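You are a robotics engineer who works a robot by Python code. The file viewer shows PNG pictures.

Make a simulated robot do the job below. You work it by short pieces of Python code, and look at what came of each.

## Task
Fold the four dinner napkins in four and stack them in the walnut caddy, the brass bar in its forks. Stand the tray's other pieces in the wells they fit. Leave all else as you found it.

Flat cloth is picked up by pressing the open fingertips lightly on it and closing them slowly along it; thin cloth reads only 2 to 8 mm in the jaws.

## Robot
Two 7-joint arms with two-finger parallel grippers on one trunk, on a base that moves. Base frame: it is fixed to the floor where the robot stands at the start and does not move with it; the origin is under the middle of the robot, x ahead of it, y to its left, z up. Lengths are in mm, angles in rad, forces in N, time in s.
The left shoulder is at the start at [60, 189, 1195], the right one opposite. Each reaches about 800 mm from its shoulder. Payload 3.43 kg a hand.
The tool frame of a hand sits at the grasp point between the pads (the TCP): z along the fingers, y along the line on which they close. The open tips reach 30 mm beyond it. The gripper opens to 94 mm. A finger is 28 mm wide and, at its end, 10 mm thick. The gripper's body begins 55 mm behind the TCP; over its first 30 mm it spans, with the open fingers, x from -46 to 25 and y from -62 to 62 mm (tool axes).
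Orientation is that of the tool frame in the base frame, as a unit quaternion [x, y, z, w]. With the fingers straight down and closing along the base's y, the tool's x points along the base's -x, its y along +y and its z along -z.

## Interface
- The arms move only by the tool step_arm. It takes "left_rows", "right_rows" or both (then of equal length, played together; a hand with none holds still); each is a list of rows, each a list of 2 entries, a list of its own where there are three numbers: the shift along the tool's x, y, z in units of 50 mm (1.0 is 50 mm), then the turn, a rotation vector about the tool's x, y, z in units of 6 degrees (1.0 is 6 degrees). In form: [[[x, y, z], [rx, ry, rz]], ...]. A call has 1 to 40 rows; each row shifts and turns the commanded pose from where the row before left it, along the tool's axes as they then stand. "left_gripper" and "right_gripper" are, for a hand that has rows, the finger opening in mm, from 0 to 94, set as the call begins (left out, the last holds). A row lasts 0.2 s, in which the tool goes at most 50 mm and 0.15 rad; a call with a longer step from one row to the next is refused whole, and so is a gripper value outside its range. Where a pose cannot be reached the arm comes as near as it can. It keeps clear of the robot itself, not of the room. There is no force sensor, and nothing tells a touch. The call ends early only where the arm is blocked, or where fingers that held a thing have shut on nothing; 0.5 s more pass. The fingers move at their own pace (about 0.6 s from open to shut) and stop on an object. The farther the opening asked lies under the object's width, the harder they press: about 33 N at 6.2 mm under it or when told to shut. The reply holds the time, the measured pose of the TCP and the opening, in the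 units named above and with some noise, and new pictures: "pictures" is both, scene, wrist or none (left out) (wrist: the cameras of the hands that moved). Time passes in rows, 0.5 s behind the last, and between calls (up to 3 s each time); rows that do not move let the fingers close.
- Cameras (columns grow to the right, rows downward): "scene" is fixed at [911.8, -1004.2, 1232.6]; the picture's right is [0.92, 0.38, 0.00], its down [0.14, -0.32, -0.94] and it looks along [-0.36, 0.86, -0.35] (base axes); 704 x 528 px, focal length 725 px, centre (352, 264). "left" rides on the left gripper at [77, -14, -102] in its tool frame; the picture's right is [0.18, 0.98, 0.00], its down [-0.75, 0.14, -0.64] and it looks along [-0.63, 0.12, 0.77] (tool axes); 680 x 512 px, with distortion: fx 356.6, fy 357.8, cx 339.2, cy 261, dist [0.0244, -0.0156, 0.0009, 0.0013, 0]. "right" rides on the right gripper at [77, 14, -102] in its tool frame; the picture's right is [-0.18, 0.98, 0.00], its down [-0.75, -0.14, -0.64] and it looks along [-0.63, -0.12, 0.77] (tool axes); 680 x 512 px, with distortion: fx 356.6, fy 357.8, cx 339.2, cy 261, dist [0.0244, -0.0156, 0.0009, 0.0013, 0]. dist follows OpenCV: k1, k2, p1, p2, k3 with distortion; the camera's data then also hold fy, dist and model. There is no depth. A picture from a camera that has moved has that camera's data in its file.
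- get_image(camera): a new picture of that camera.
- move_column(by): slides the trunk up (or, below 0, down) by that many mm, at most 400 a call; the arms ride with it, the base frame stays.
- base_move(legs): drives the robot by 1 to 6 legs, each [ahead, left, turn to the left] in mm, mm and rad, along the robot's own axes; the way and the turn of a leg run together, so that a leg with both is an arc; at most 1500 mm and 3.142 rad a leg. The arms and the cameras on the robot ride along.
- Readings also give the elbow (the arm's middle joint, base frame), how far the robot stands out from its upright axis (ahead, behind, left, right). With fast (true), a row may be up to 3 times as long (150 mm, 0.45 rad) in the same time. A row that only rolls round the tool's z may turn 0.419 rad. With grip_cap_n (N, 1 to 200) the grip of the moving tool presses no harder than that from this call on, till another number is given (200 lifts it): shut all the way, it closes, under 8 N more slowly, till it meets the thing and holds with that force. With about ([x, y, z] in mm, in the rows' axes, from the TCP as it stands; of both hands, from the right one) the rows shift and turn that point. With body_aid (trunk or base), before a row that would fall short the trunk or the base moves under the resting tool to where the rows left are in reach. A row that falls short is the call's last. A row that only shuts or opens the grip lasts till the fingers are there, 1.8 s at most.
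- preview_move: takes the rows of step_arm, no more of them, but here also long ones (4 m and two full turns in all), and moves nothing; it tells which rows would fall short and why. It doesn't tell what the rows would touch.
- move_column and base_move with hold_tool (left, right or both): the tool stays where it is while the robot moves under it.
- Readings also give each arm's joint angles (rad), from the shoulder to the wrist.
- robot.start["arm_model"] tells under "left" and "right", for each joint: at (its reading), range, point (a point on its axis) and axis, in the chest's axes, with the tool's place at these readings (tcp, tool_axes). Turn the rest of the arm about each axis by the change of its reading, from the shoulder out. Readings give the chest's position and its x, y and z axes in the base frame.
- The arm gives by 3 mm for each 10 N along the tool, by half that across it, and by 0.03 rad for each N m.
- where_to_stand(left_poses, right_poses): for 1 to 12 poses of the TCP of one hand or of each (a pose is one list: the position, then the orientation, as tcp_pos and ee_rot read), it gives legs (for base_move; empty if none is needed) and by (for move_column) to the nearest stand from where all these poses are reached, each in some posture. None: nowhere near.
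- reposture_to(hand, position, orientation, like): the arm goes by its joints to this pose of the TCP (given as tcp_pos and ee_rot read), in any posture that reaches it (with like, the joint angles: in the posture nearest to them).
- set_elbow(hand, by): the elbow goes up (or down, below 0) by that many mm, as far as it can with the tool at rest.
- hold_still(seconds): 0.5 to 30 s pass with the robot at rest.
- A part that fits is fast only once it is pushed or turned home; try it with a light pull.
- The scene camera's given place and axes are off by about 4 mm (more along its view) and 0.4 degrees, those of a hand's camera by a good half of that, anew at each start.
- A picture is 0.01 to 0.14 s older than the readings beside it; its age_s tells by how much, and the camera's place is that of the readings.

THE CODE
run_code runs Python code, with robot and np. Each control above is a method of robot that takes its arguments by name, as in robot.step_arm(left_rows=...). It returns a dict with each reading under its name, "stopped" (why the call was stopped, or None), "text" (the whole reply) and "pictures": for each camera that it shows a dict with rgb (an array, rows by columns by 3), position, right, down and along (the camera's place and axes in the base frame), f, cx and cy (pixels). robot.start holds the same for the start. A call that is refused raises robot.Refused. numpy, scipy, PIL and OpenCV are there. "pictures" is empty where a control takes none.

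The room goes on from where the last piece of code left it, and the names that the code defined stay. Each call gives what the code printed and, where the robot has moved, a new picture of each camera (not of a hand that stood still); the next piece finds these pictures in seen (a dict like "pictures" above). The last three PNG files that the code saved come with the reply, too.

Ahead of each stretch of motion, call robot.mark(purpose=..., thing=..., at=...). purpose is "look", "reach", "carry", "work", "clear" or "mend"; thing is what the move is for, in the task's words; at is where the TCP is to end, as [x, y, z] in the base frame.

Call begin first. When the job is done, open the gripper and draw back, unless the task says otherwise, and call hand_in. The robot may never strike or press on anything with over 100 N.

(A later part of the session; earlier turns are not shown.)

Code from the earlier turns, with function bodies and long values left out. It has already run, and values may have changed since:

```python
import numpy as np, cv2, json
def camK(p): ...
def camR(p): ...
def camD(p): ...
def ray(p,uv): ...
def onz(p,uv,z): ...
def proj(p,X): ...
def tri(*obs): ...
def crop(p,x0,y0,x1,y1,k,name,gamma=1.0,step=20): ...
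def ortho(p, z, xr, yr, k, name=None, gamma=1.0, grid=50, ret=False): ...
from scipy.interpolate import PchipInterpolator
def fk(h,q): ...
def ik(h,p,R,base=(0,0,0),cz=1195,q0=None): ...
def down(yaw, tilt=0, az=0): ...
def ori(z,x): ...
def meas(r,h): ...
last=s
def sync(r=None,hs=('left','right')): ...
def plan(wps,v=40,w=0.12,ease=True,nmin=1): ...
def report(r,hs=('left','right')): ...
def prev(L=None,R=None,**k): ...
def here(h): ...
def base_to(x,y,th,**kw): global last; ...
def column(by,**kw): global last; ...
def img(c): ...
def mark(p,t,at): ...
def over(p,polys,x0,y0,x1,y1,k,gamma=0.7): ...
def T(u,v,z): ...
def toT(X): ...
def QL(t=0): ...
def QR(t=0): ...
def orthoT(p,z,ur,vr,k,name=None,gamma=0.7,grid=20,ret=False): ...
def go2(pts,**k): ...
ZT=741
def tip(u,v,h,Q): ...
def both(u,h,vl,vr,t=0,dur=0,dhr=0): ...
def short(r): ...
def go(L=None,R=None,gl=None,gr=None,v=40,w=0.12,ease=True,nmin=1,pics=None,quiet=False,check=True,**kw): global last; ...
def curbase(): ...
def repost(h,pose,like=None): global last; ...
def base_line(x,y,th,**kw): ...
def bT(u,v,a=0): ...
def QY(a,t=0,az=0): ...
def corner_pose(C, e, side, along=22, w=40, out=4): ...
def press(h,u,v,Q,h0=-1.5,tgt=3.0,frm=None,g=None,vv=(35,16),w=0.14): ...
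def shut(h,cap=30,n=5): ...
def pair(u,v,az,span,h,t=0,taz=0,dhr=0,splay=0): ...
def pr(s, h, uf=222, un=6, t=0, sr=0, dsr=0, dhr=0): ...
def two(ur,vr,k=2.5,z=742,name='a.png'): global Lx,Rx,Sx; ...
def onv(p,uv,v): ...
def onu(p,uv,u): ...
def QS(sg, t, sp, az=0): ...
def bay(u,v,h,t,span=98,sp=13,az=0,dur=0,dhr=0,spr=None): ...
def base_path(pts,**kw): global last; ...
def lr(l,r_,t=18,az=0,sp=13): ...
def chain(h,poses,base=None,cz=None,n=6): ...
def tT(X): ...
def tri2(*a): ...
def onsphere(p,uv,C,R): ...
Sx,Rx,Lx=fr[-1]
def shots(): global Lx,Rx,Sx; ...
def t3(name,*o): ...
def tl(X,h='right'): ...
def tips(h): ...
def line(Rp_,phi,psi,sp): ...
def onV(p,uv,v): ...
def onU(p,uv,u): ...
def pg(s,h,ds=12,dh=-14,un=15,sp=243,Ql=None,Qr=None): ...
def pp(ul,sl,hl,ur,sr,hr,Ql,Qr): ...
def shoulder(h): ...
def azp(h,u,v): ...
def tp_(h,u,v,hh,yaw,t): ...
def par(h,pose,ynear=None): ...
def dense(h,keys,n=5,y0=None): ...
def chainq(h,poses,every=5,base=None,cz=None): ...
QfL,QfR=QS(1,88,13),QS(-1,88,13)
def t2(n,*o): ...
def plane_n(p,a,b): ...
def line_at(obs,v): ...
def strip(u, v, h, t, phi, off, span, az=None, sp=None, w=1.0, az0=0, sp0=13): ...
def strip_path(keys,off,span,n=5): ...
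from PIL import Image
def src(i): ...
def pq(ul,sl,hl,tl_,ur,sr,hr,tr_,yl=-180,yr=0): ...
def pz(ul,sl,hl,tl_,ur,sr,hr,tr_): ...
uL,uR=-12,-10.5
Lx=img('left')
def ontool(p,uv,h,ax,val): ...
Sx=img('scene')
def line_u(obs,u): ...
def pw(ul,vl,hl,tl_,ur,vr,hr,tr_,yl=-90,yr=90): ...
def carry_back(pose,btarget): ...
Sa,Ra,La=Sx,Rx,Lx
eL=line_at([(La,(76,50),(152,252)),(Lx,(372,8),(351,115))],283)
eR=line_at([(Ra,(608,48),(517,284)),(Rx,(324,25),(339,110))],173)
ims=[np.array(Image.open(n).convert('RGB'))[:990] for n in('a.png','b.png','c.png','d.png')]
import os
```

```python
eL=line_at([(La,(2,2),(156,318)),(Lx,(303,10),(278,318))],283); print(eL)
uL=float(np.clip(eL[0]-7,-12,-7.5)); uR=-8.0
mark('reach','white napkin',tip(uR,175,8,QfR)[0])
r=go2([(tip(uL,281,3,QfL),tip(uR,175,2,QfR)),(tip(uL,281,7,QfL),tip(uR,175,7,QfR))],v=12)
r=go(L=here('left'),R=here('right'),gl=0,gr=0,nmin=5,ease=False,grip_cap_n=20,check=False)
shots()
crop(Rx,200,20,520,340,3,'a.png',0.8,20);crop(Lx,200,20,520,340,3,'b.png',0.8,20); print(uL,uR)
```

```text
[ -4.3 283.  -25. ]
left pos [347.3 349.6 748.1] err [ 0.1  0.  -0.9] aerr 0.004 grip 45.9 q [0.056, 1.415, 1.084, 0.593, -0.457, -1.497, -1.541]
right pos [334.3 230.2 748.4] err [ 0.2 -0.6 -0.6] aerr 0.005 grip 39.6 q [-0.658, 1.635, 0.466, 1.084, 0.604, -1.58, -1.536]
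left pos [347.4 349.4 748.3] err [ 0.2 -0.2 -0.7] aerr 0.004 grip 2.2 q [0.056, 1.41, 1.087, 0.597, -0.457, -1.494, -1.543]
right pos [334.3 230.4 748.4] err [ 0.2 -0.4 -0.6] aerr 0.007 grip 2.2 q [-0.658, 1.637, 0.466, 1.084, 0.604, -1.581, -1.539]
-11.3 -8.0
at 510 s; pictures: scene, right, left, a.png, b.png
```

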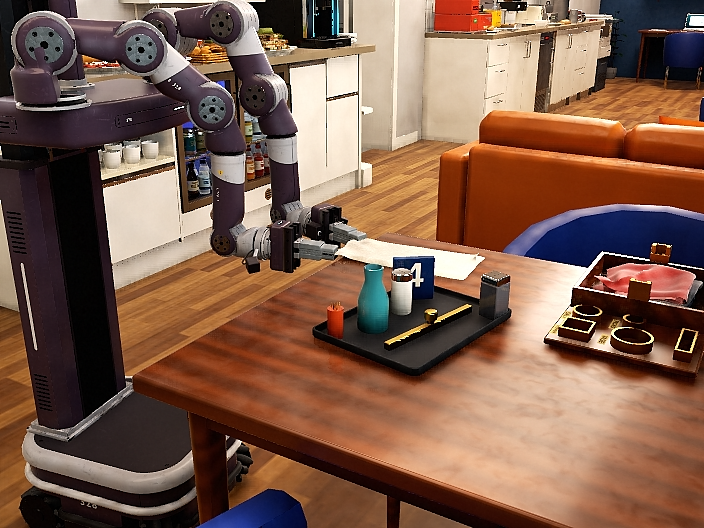

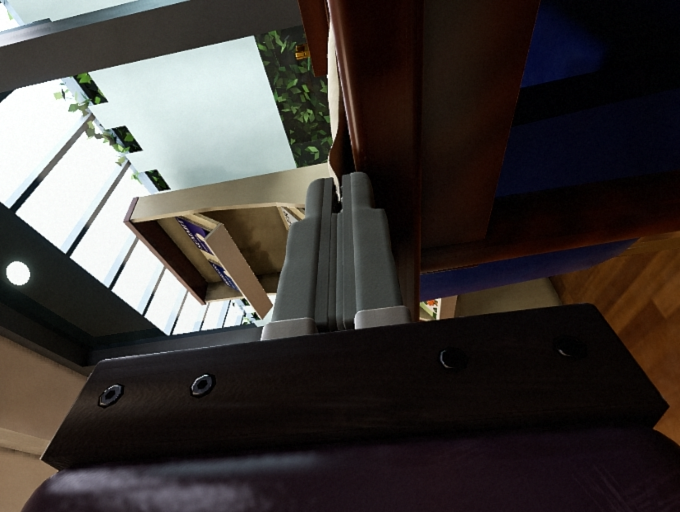

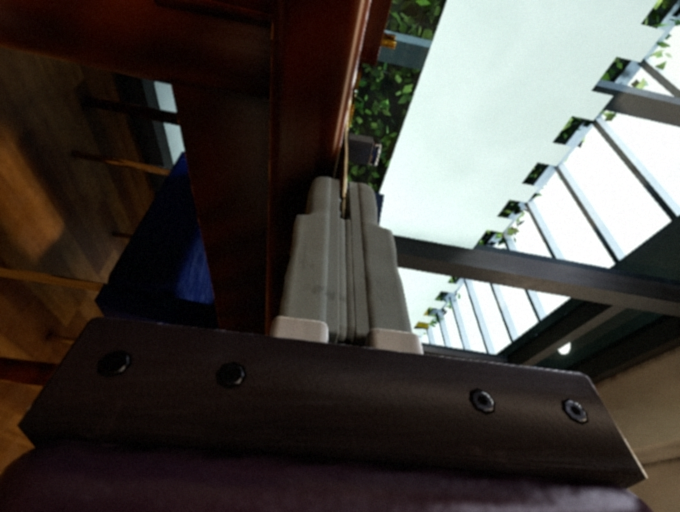

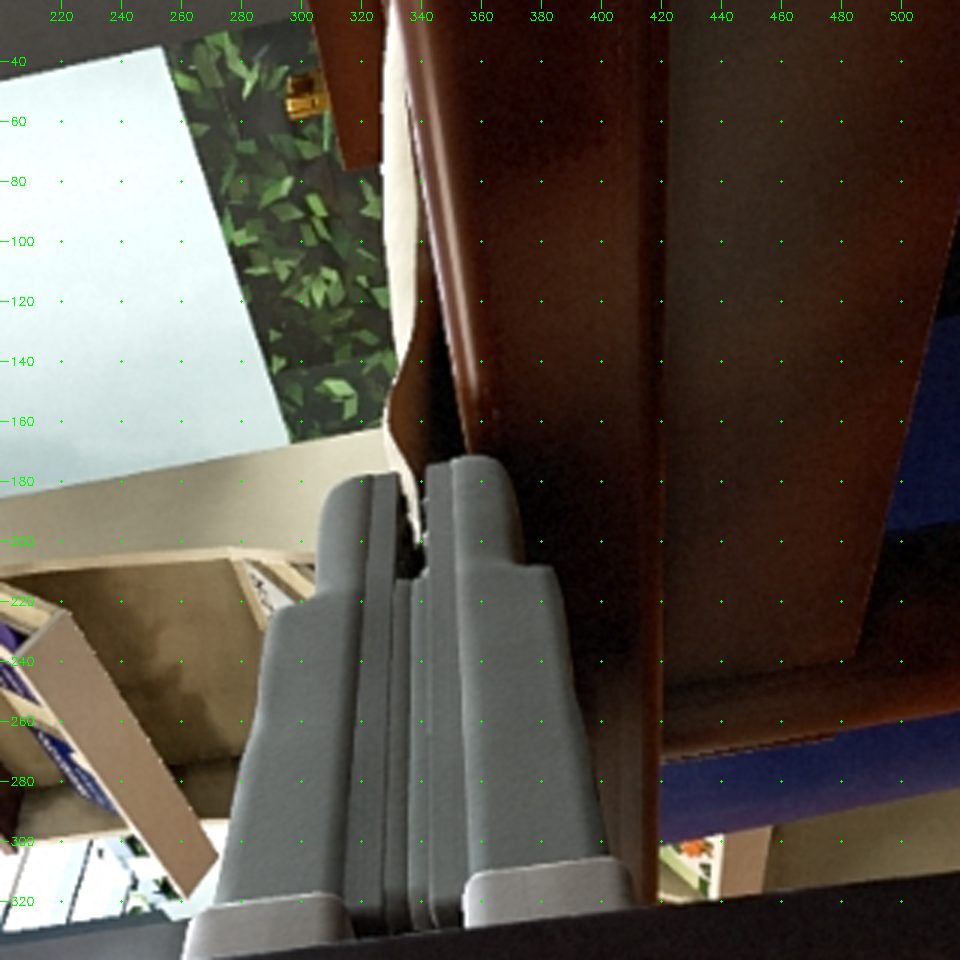

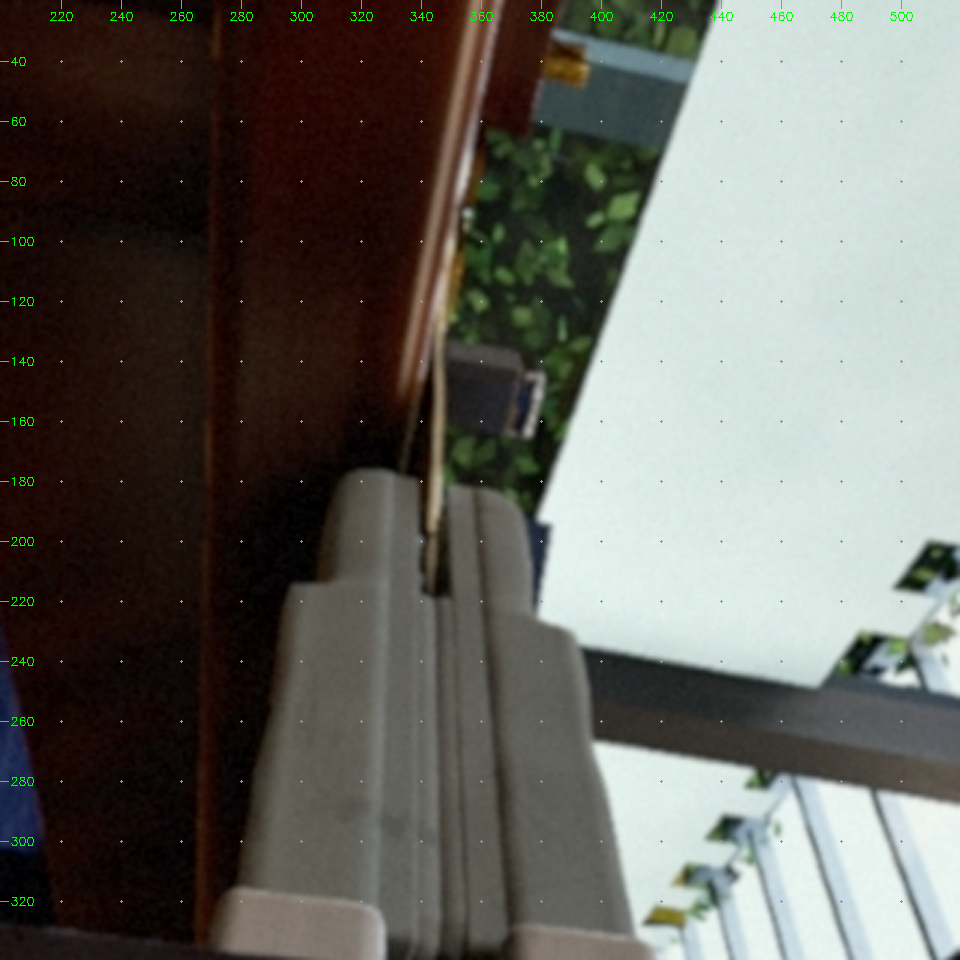

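```python
def strip_path2(keys,span,n=5):
    k=np.array(keys,float); f=PchipInterpolator(np.arange(len(k)),k); out=[]
    for s in np.linspace(0,len(k)-1,n*(len(k)-1)+1)[1:]:
        u,v,h,t,phi,w,az0,off=f(s); out.append(strip(u,v,h,t,phi,off,span,w=w,az0=az0))
    return out
keys=[(-9.7,228,7,88,0,0,0,3.3),(-10,229,70,76,45,0.3,0,0),(-12,232,160,58,85,1,0,-2),(-50,252,262,32,90,1,2,-2),(-110,276,350,21,90,0,2.3,-2)]
pts=strip_path2(keys,106)
chainq('left',[a for a,b in pts]);chainq('right',[b for a,b in pts])
mark('carry','white napkin',T(440,220,ZT+378))
r=go2(pts,v=30,w=0.11)
shots(); crop(Sx,220,20,460,300,3.5,'c.png',1.2,20)
```

```text
left 4 0.0 [-0.01, 0.86, 1.28, 1.0, -0.32, -1.33, -1.51]
left 9 0.0 [-0.16, 0.27, 1.2, 1.52, 0.0, -0.88, -1.43]
left 14 0.0 [-0.11, -0.06, 0.82, 1.76, -0.0, 0.05, -1.33]
left 19 0.0 [0.15, -0.17, 0.71, 1.62, 0.47, 0.76, -2.21]
right 4 0.0 [-0.56, 1.21, 0.57, 1.5, 0.4, -1.45, -1.46]
right 9 0.0 [-0.38, 0.74, 0.46, 1.87, -0.0, -0.95, -1.43]
right 14 0.0 [-0.46, 0.46, 0.17, 1.88, 0.02, 0.05, -1.36]
right 19 0.0 [-0.63, 0.28, 0.05, 1.88, -0.16, 0.52, -0.72]
left pos [ 273.4  407.5 1116.5] err [ 1.3 -0.4 -0.8] aerr 0.009 grip 2.2 q [0.161, -0.255, 0.857, 1.522, 0.473, 0.782, -2.211]
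right pos [ 260.3  288.1 1119.3] err [-0.2 -0.9  0. ] aerr 0.003 grip 2.2 q [-0.641, 0.267, 0.084, 1.866, -0.175, 0.508, -0.702]
at 515 s; pictures: scene, right, left, c.png
```

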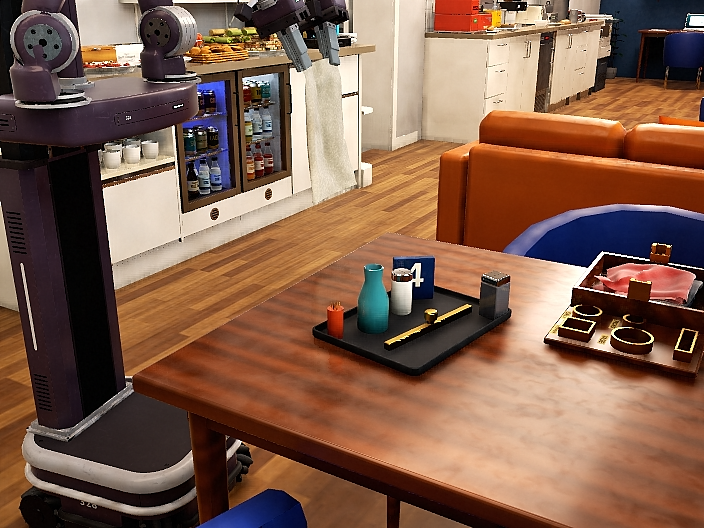

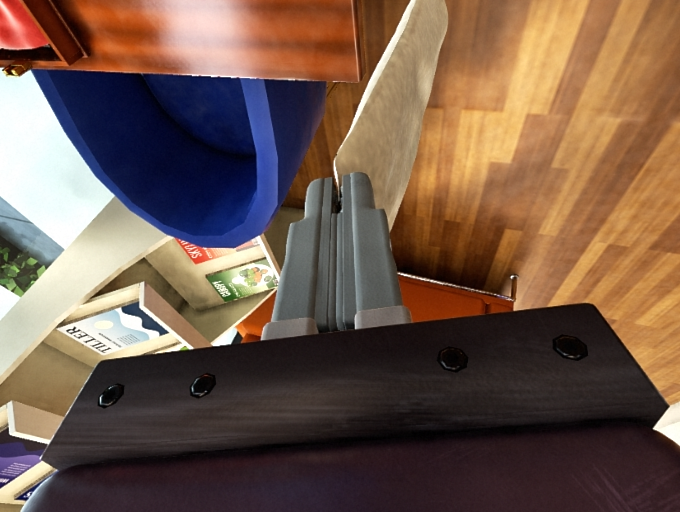

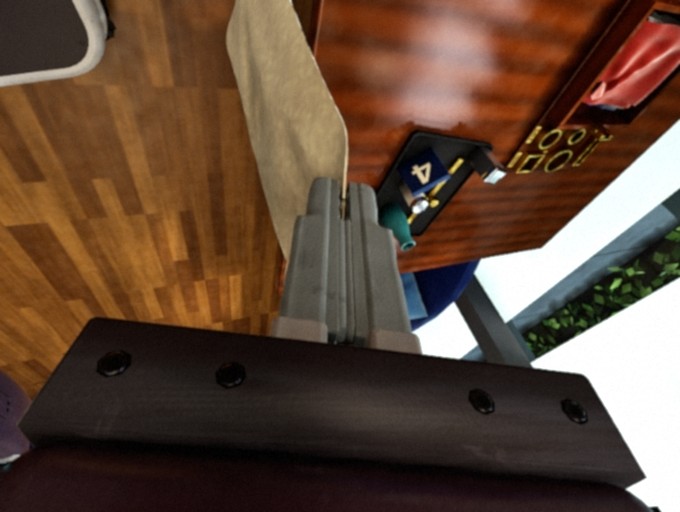

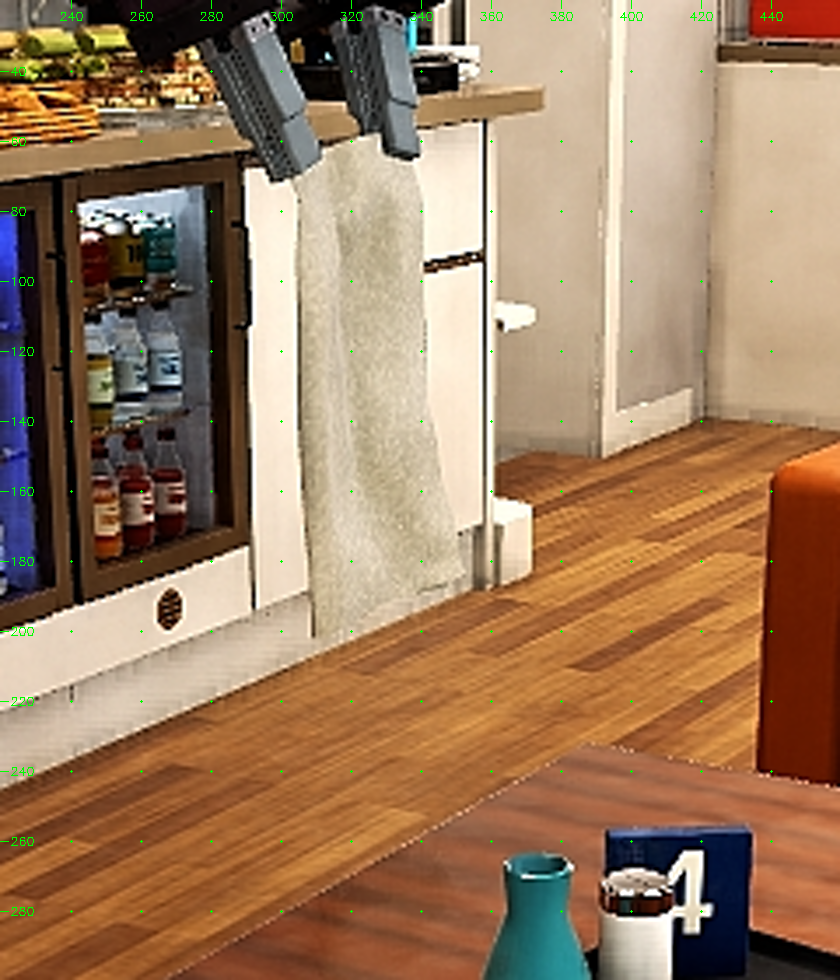

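```python
mark('carry','white napkin',T(445,218,ZT+378))
base_path([bT(-300,34,8),bT(20,32,8)])
print(tips('left'),tips('right'))
shots()
crop(Sx,520,170,704,330,6,'a.png',0.9,10)
print('R elbow',tT(np.array(last['right_elbow'])) if 'right_elbow' in last else [k for k in last])
```

```text
base [15.8 26.8] 7.7 None L [ 436.4  272.1 1115.8] R [ 435.7  151.8 1118.5]
[446.9 265.3 347.5] [446.2 158.6 350.2]
R elbow [193.4 -62.1 701.1]
at 520 s; pictures: scene, right, left, a.png
```

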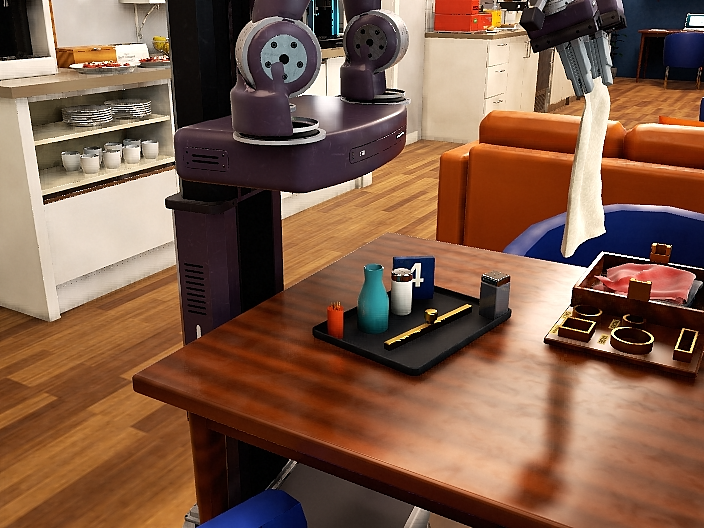

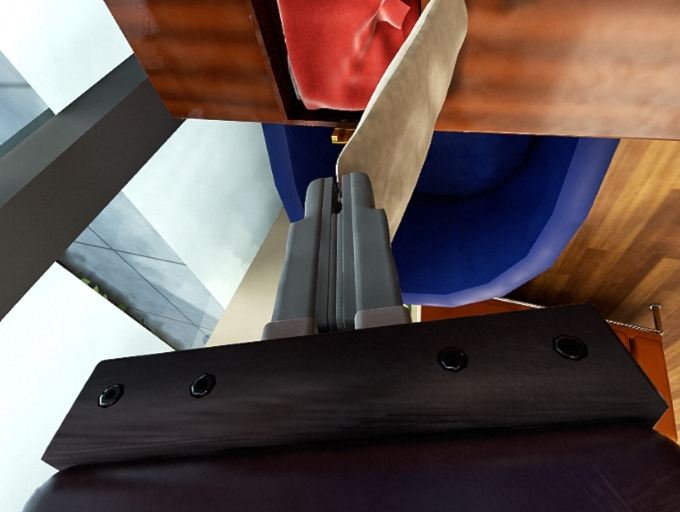

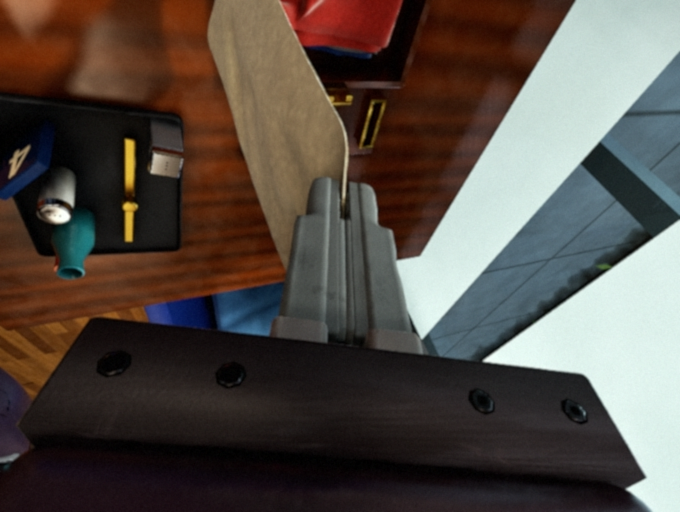

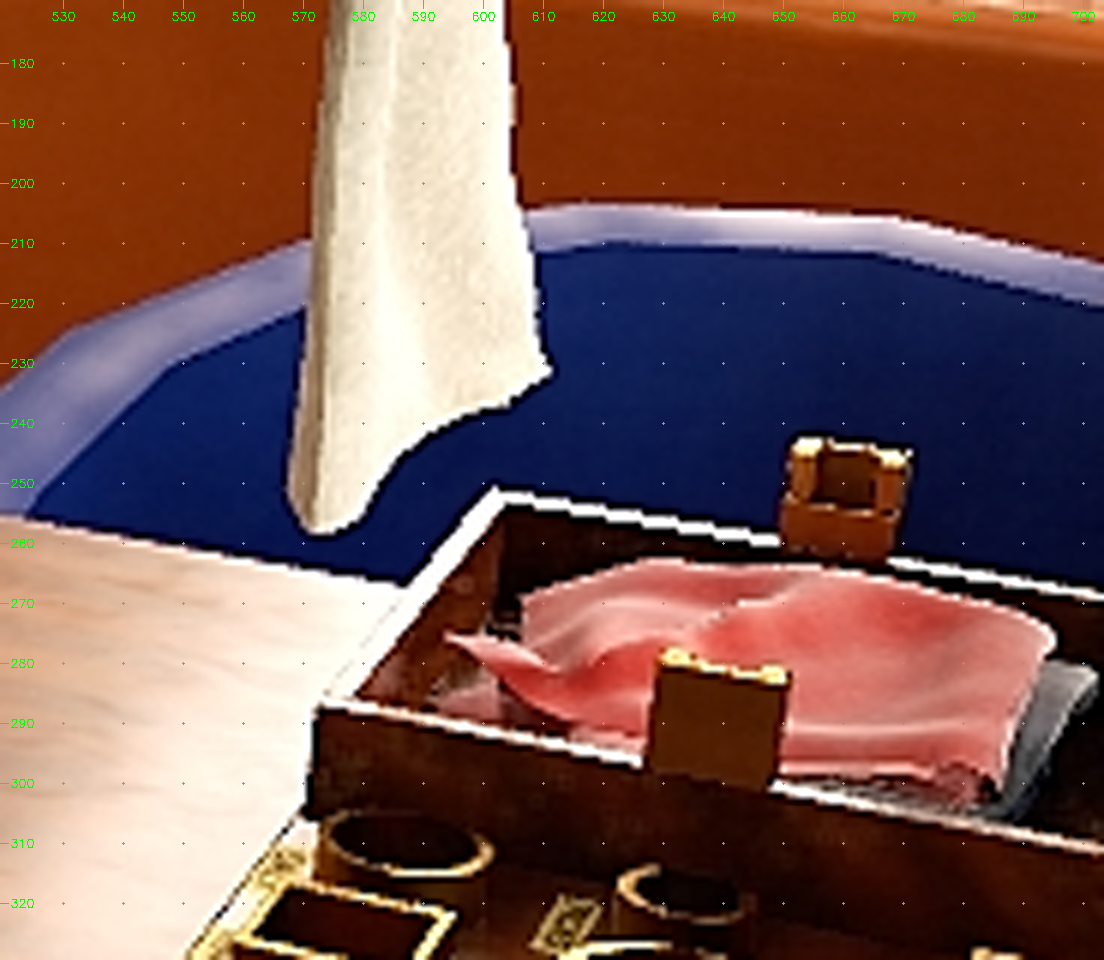

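```python
print([tT(onV(Sx,uv,v)) for uv,v in[((572,258),145),((611,231),280),((586,245),220)]])
vb=237
keys=[(446.5,212,349,21,90,0,0,-2),(469,vb,327,21,90,0,0,-2),(488,vb,307,20,90,0,0,-2),(516,vb,288,20,92,0,0,-2),(561,vb,256,22,98,0,0,-2),(612,vb,210,24,100,0,0,-2),(641,vb,170,26,95,0,0,-2),(646,vb,153,26,90,0,0,-2)]
pts=strip_path2(keys,106,n=3)
mark('work','white napkin',T(646,vb,ZT+180))
r=go2(pts,v=24,w=0.11)
shots()
crop(Sx,540,150,704,330,6,'a.png',0.9,10)
a=orthoT(Lx,786,(440,700),(110,370),2.8,None,0.9,20,True);b=orthoT(Rx,786,(440,700),(110,370),2.8,None,0.9,20,True)
Image.fromarray(np.hstack([a,b])).save('b.png')
```

```text
[array([453.8, 145. ,  90.8]), array([484.3, 280. , 103.5]), array([457.7, 220. ,  91.2])]
left pos [1015.4  266.4  920.6] err [-0.4 -0.1  1.3] aerr 0.003 grip 2.2 q [0.101, 0.813, 0.628, 0.824, 0.632, 0.574, -2.349]
right pos [998.5 148.  921.1] err [-1.  -0.1 -0.2] aerr 0.005 grip 2.2 q [-0.433, 1.066, 0.115, 1.124, -0.138, 0.33, -0.935]
at 523 s; pictures: scene, right, left, a.png, b.png
```

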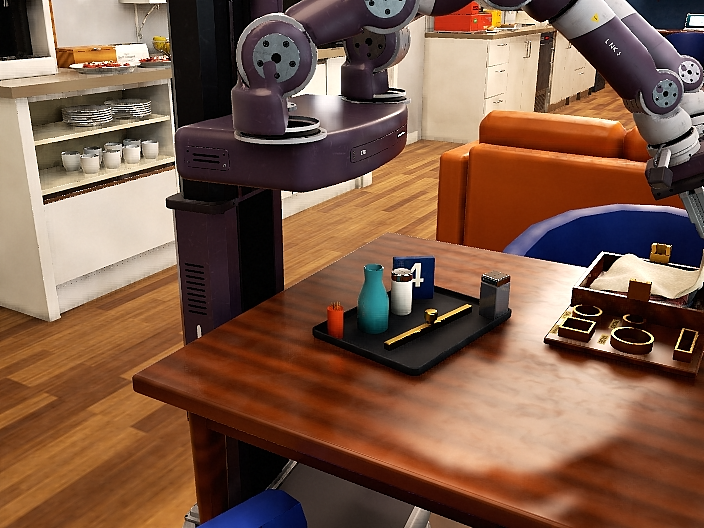

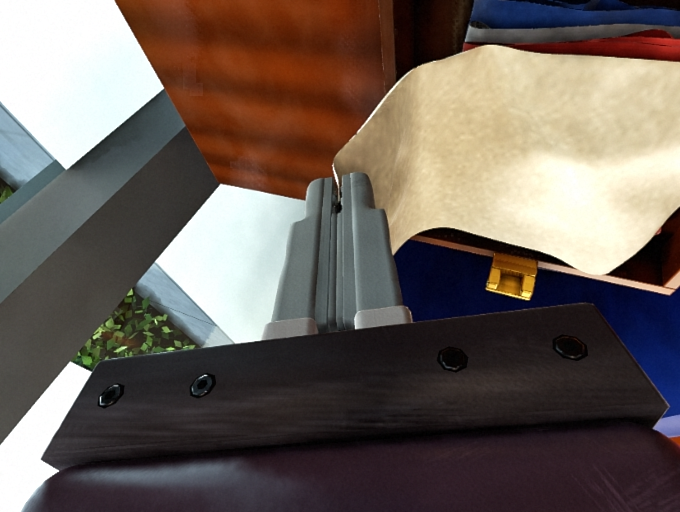

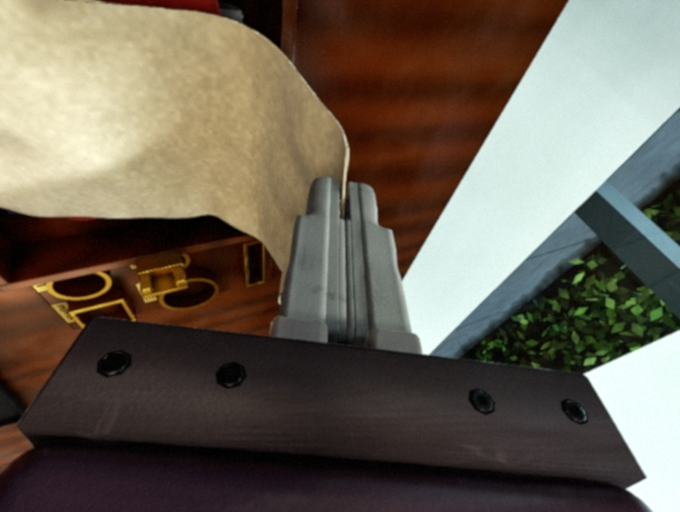

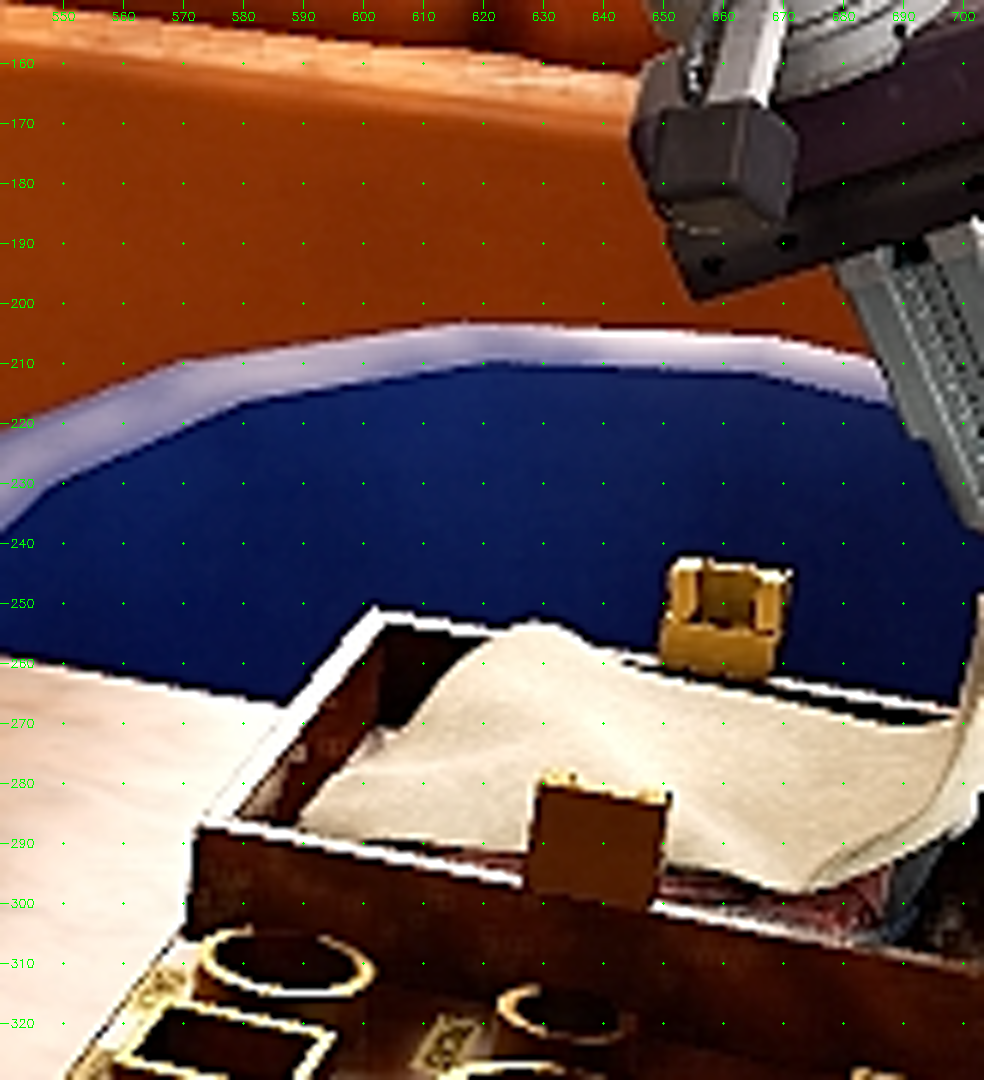

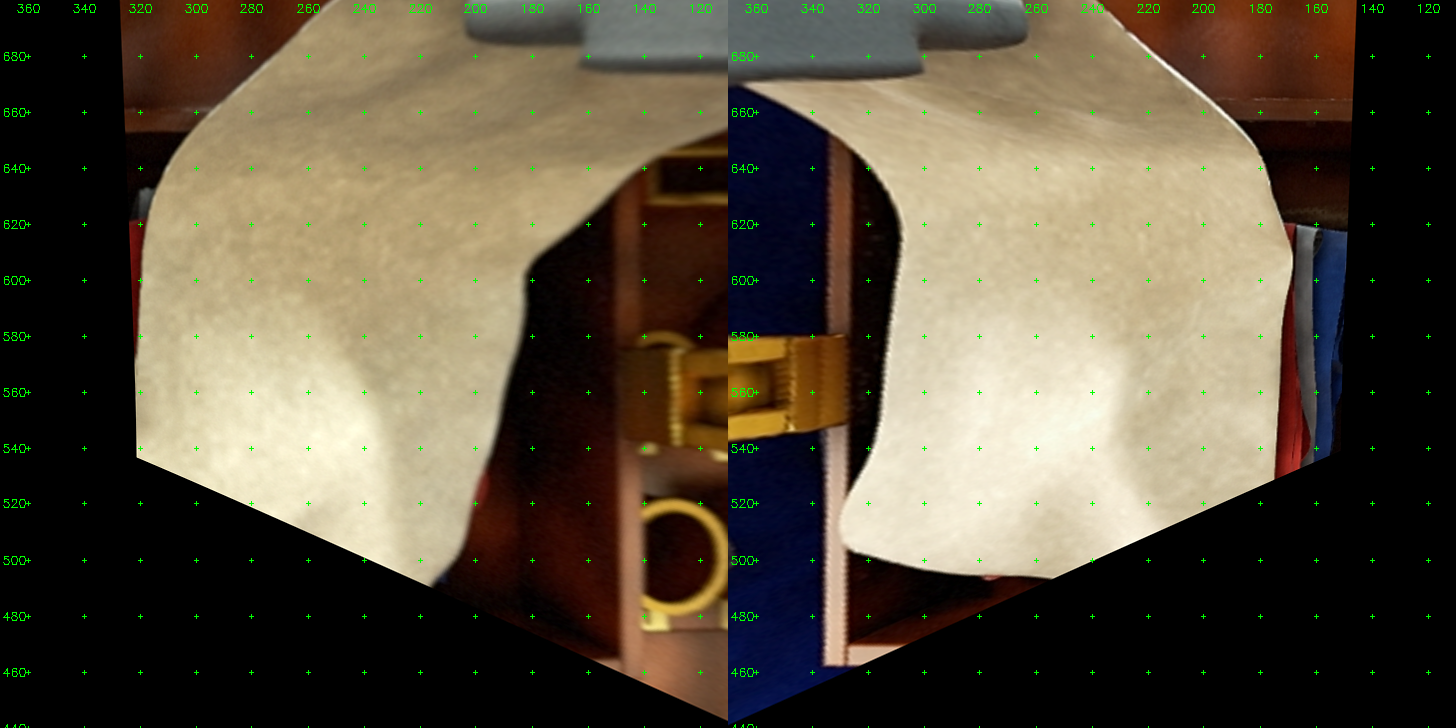

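```python
keys=[(646,vb,153,26,90,0,0,-2),(669,vb,169,28,85,0,0,-1),(652,vb,156,26,85,0,0,-1),(640,vb,150,25,85,0,0,-1)]
pts=strip_path2(keys,106,n=3)
mark('work','white napkin',T(640,vb,ZT+178))
r=go2(pts,v=16,w=0.11)
shots()
crop(Sx,540,190,704,330,6,'a.png',1.2,10)
a=orthoT(Lx,786,(440,700),(110,370),2.8,None,1.1,20,True);b=orthoT(Rx,786,(440,700),(110,370),2.8,None,1.1,20,True)
Image.fromarray(np.hstack([a,b])).save('b.png')
```

```text
left pos [1009.6  267.4  917.5] err [-0.7  0.2  0.5] aerr 0.001 grip 2.2 q [0.103, 0.806, 0.632, 0.836, 0.616, 0.579, -2.335]
right pos [993.6 149.3 918.1] err [-0.3  0.4  0.1] aerr 0.003 grip 2.2 q [-0.433, 1.065, 0.119, 1.129, -0.099, 0.339, -0.965]
at 524 s; pictures: scene, right, left, a.png, b.png
```

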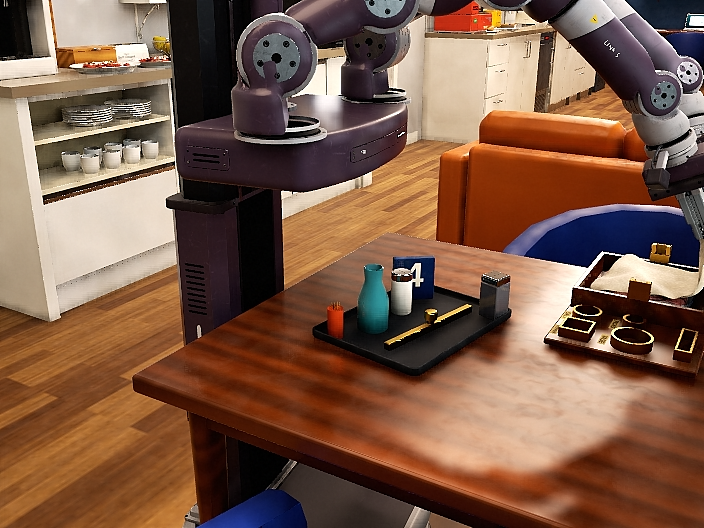

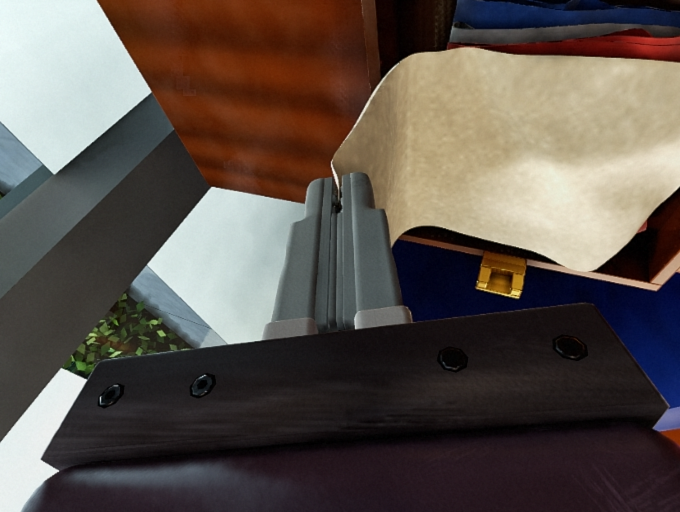

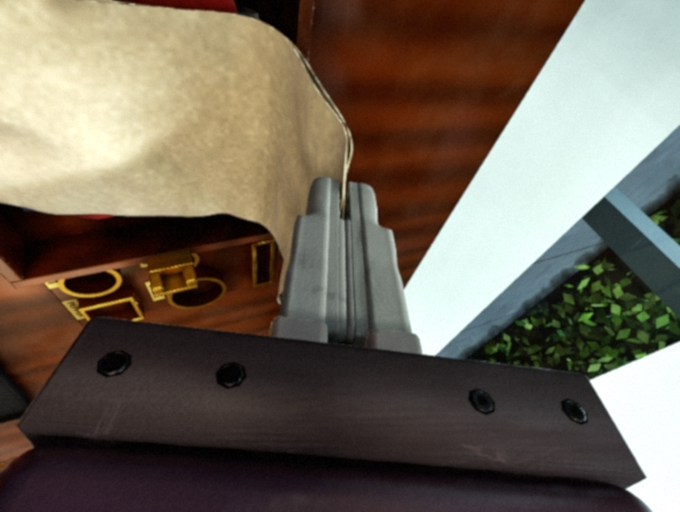

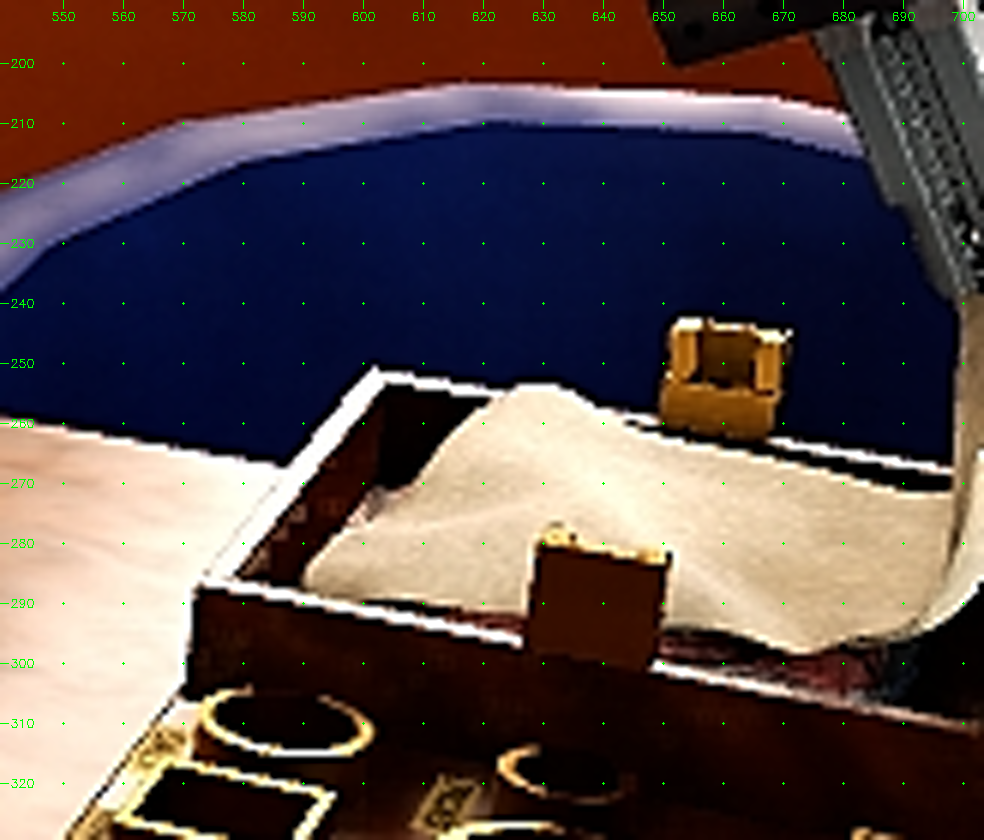

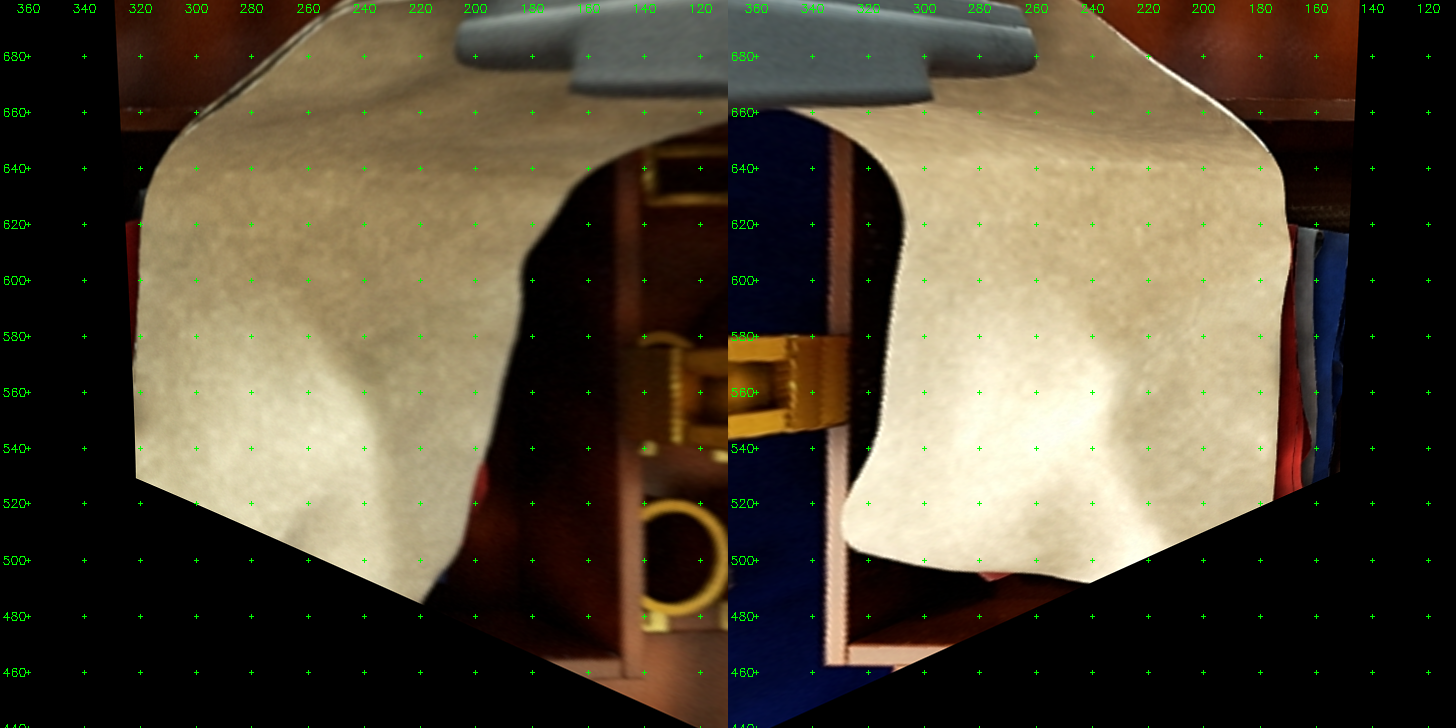

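```python
crop(Rx,520,160,680,300,7,'a.png',1.5,10)
crop(Sx,575,240,665,305,13,'b.png',1.5,10)
t2('crest',(Rx,(590,271)),(Sx,(629,253)))
for uv in[(560,262),(590,271),(610,260),(640,226),(678,188)]: print(uv,[tT(onz(Rx,uv,ZT+h))[:2].tolist() for h in(35,45,55,65)])
print('left edge')
for uv in[(400,233),(420,227),(460,231),(510,247),(545,259)]: print(uv,[tT(onz(Rx,uv,ZT+h))[:2].tolist() for h in(35,45,55,65)])
```

```text
crest [513.1 307.6  60.5] [1.5, 1.5]
(560, 262) [[523.6, 336.0], [526.3, 323.6], [529.1, 311.3], [531.8, 299.0]]
(590, 271) [[501.9, 340.1], [505.7, 327.6], [509.4, 315.0], [513.2, 302.5]]
(610, 260) [[494.8, 323.0], [498.9, 311.3], [503.0, 299.6], [507.1, 287.8]]
(640, 226) [[491.9, 284.6], [496.1, 274.7], [500.4, 264.8], [504.6, 254.9]]
(678, 188) [[487.4, 250.7], [491.8, 242.4], [496.3, 234.2], [500.7, 225.9]]
left edge
(400, 233) [[654.9, 337.3], [651.3, 324.9], [647.7, 312.4], [644.2, 300.0]]
(420, 227) [[636.0, 323.8], [633.3, 312.0], [630.6, 300.3], [628.0, 288.5]]
(460, 231) [[602.0, 319.9], [600.9, 308.3], [599.9, 296.7], [598.8, 285.1]]
(510, 247) [[561.5, 328.8], [562.4, 316.8], [563.3, 304.8], [564.2, 292.8]]
(545, 259) [[534.3, 335.7], [536.5, 323.4], [538.7, 311.1], [540.9, 298.7]]
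at 524 s; pictures: a.png, b.png
```

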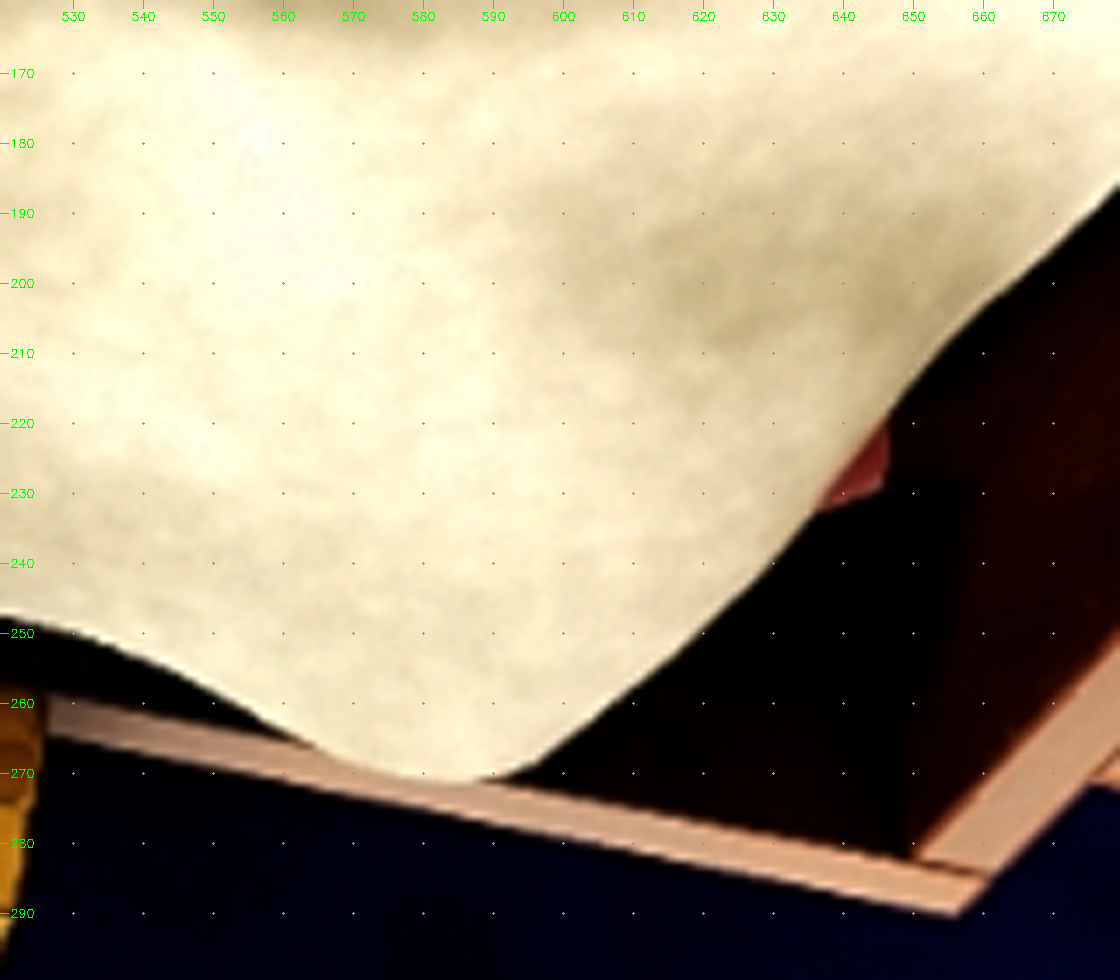

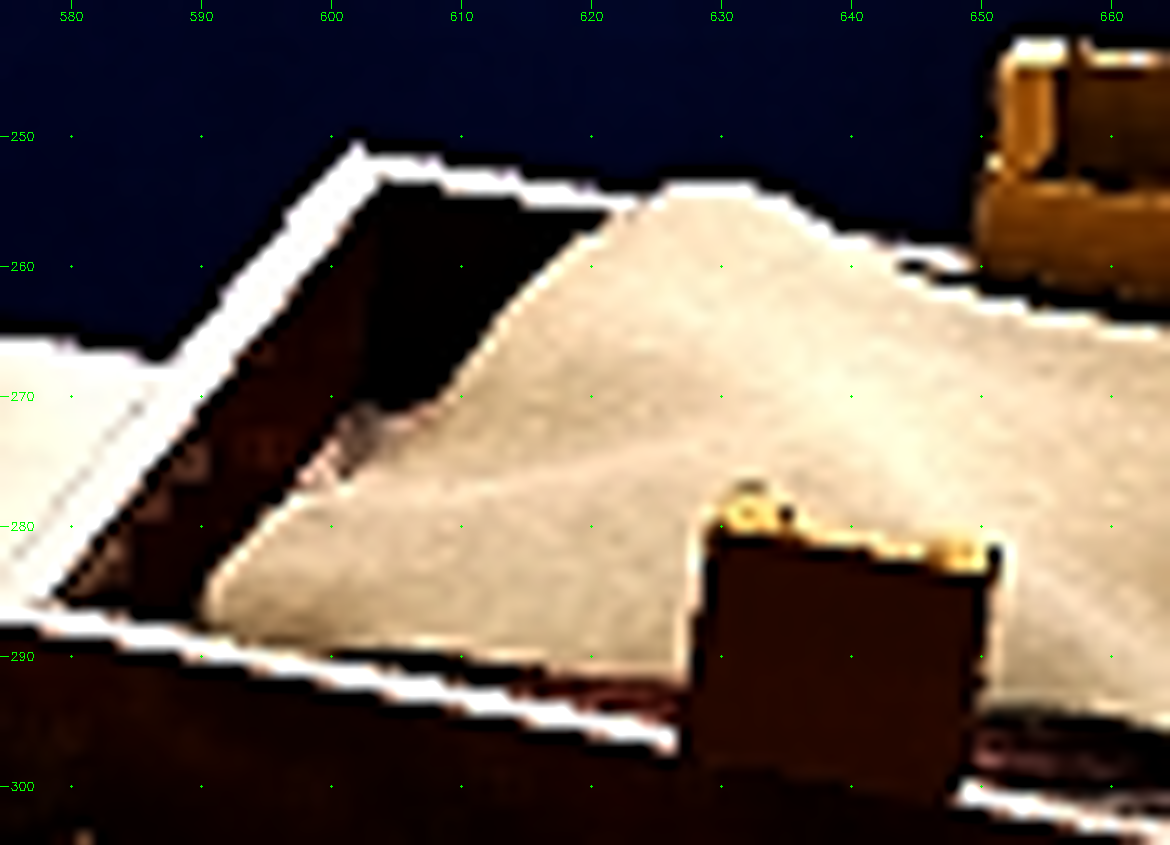

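```python
keys=[(640,vb,150,25,85,0,0,-1),(604,238,160,22,72,0,-1,-1),(566,239,146,19,50,0,-2,0),(538,240,116,16,28,0,-3,0),(522,240,88,15,12,0,-3,0)]
pts=strip_path2(keys,106,n=3)
mark('work','white napkin',T(522,240,ZT+117))
r=go2(pts,v=20,w=0.11)
shots()
crop(Sx,540,190,704,330,7,'a.png',1.2,10)
a=orthoT(Lx,793,(440,700),(110,370),2.8,None,1.1,20,True);b=orthoT(Rx,793,(440,700),(110,370),2.8,None,1.1,20,True)
Image.fromarray(np.hstack([a,b])).save('b.png'); print(tips('left'),tips('right'))
```

```text
left pos [901.  285.9 857.1] err [-0.7  0.3 -0.1] aerr 0.003 grip 2.2 q [0.157, 0.639, 0.866, 1.042, 0.649, 0.517, -2.508]
right pos [879.  168.8 857. ] err [-0.2  0.6 -0.2] aerr 0.005 grip 2.2 q [-0.548, 0.944, 0.281, 1.388, -0.035, 0.178, -0.833]
[524.8 292.9  88. ] [519.2 187.1  88. ]
at 527 s; pictures: scene, right, left, a.png, b.png
```

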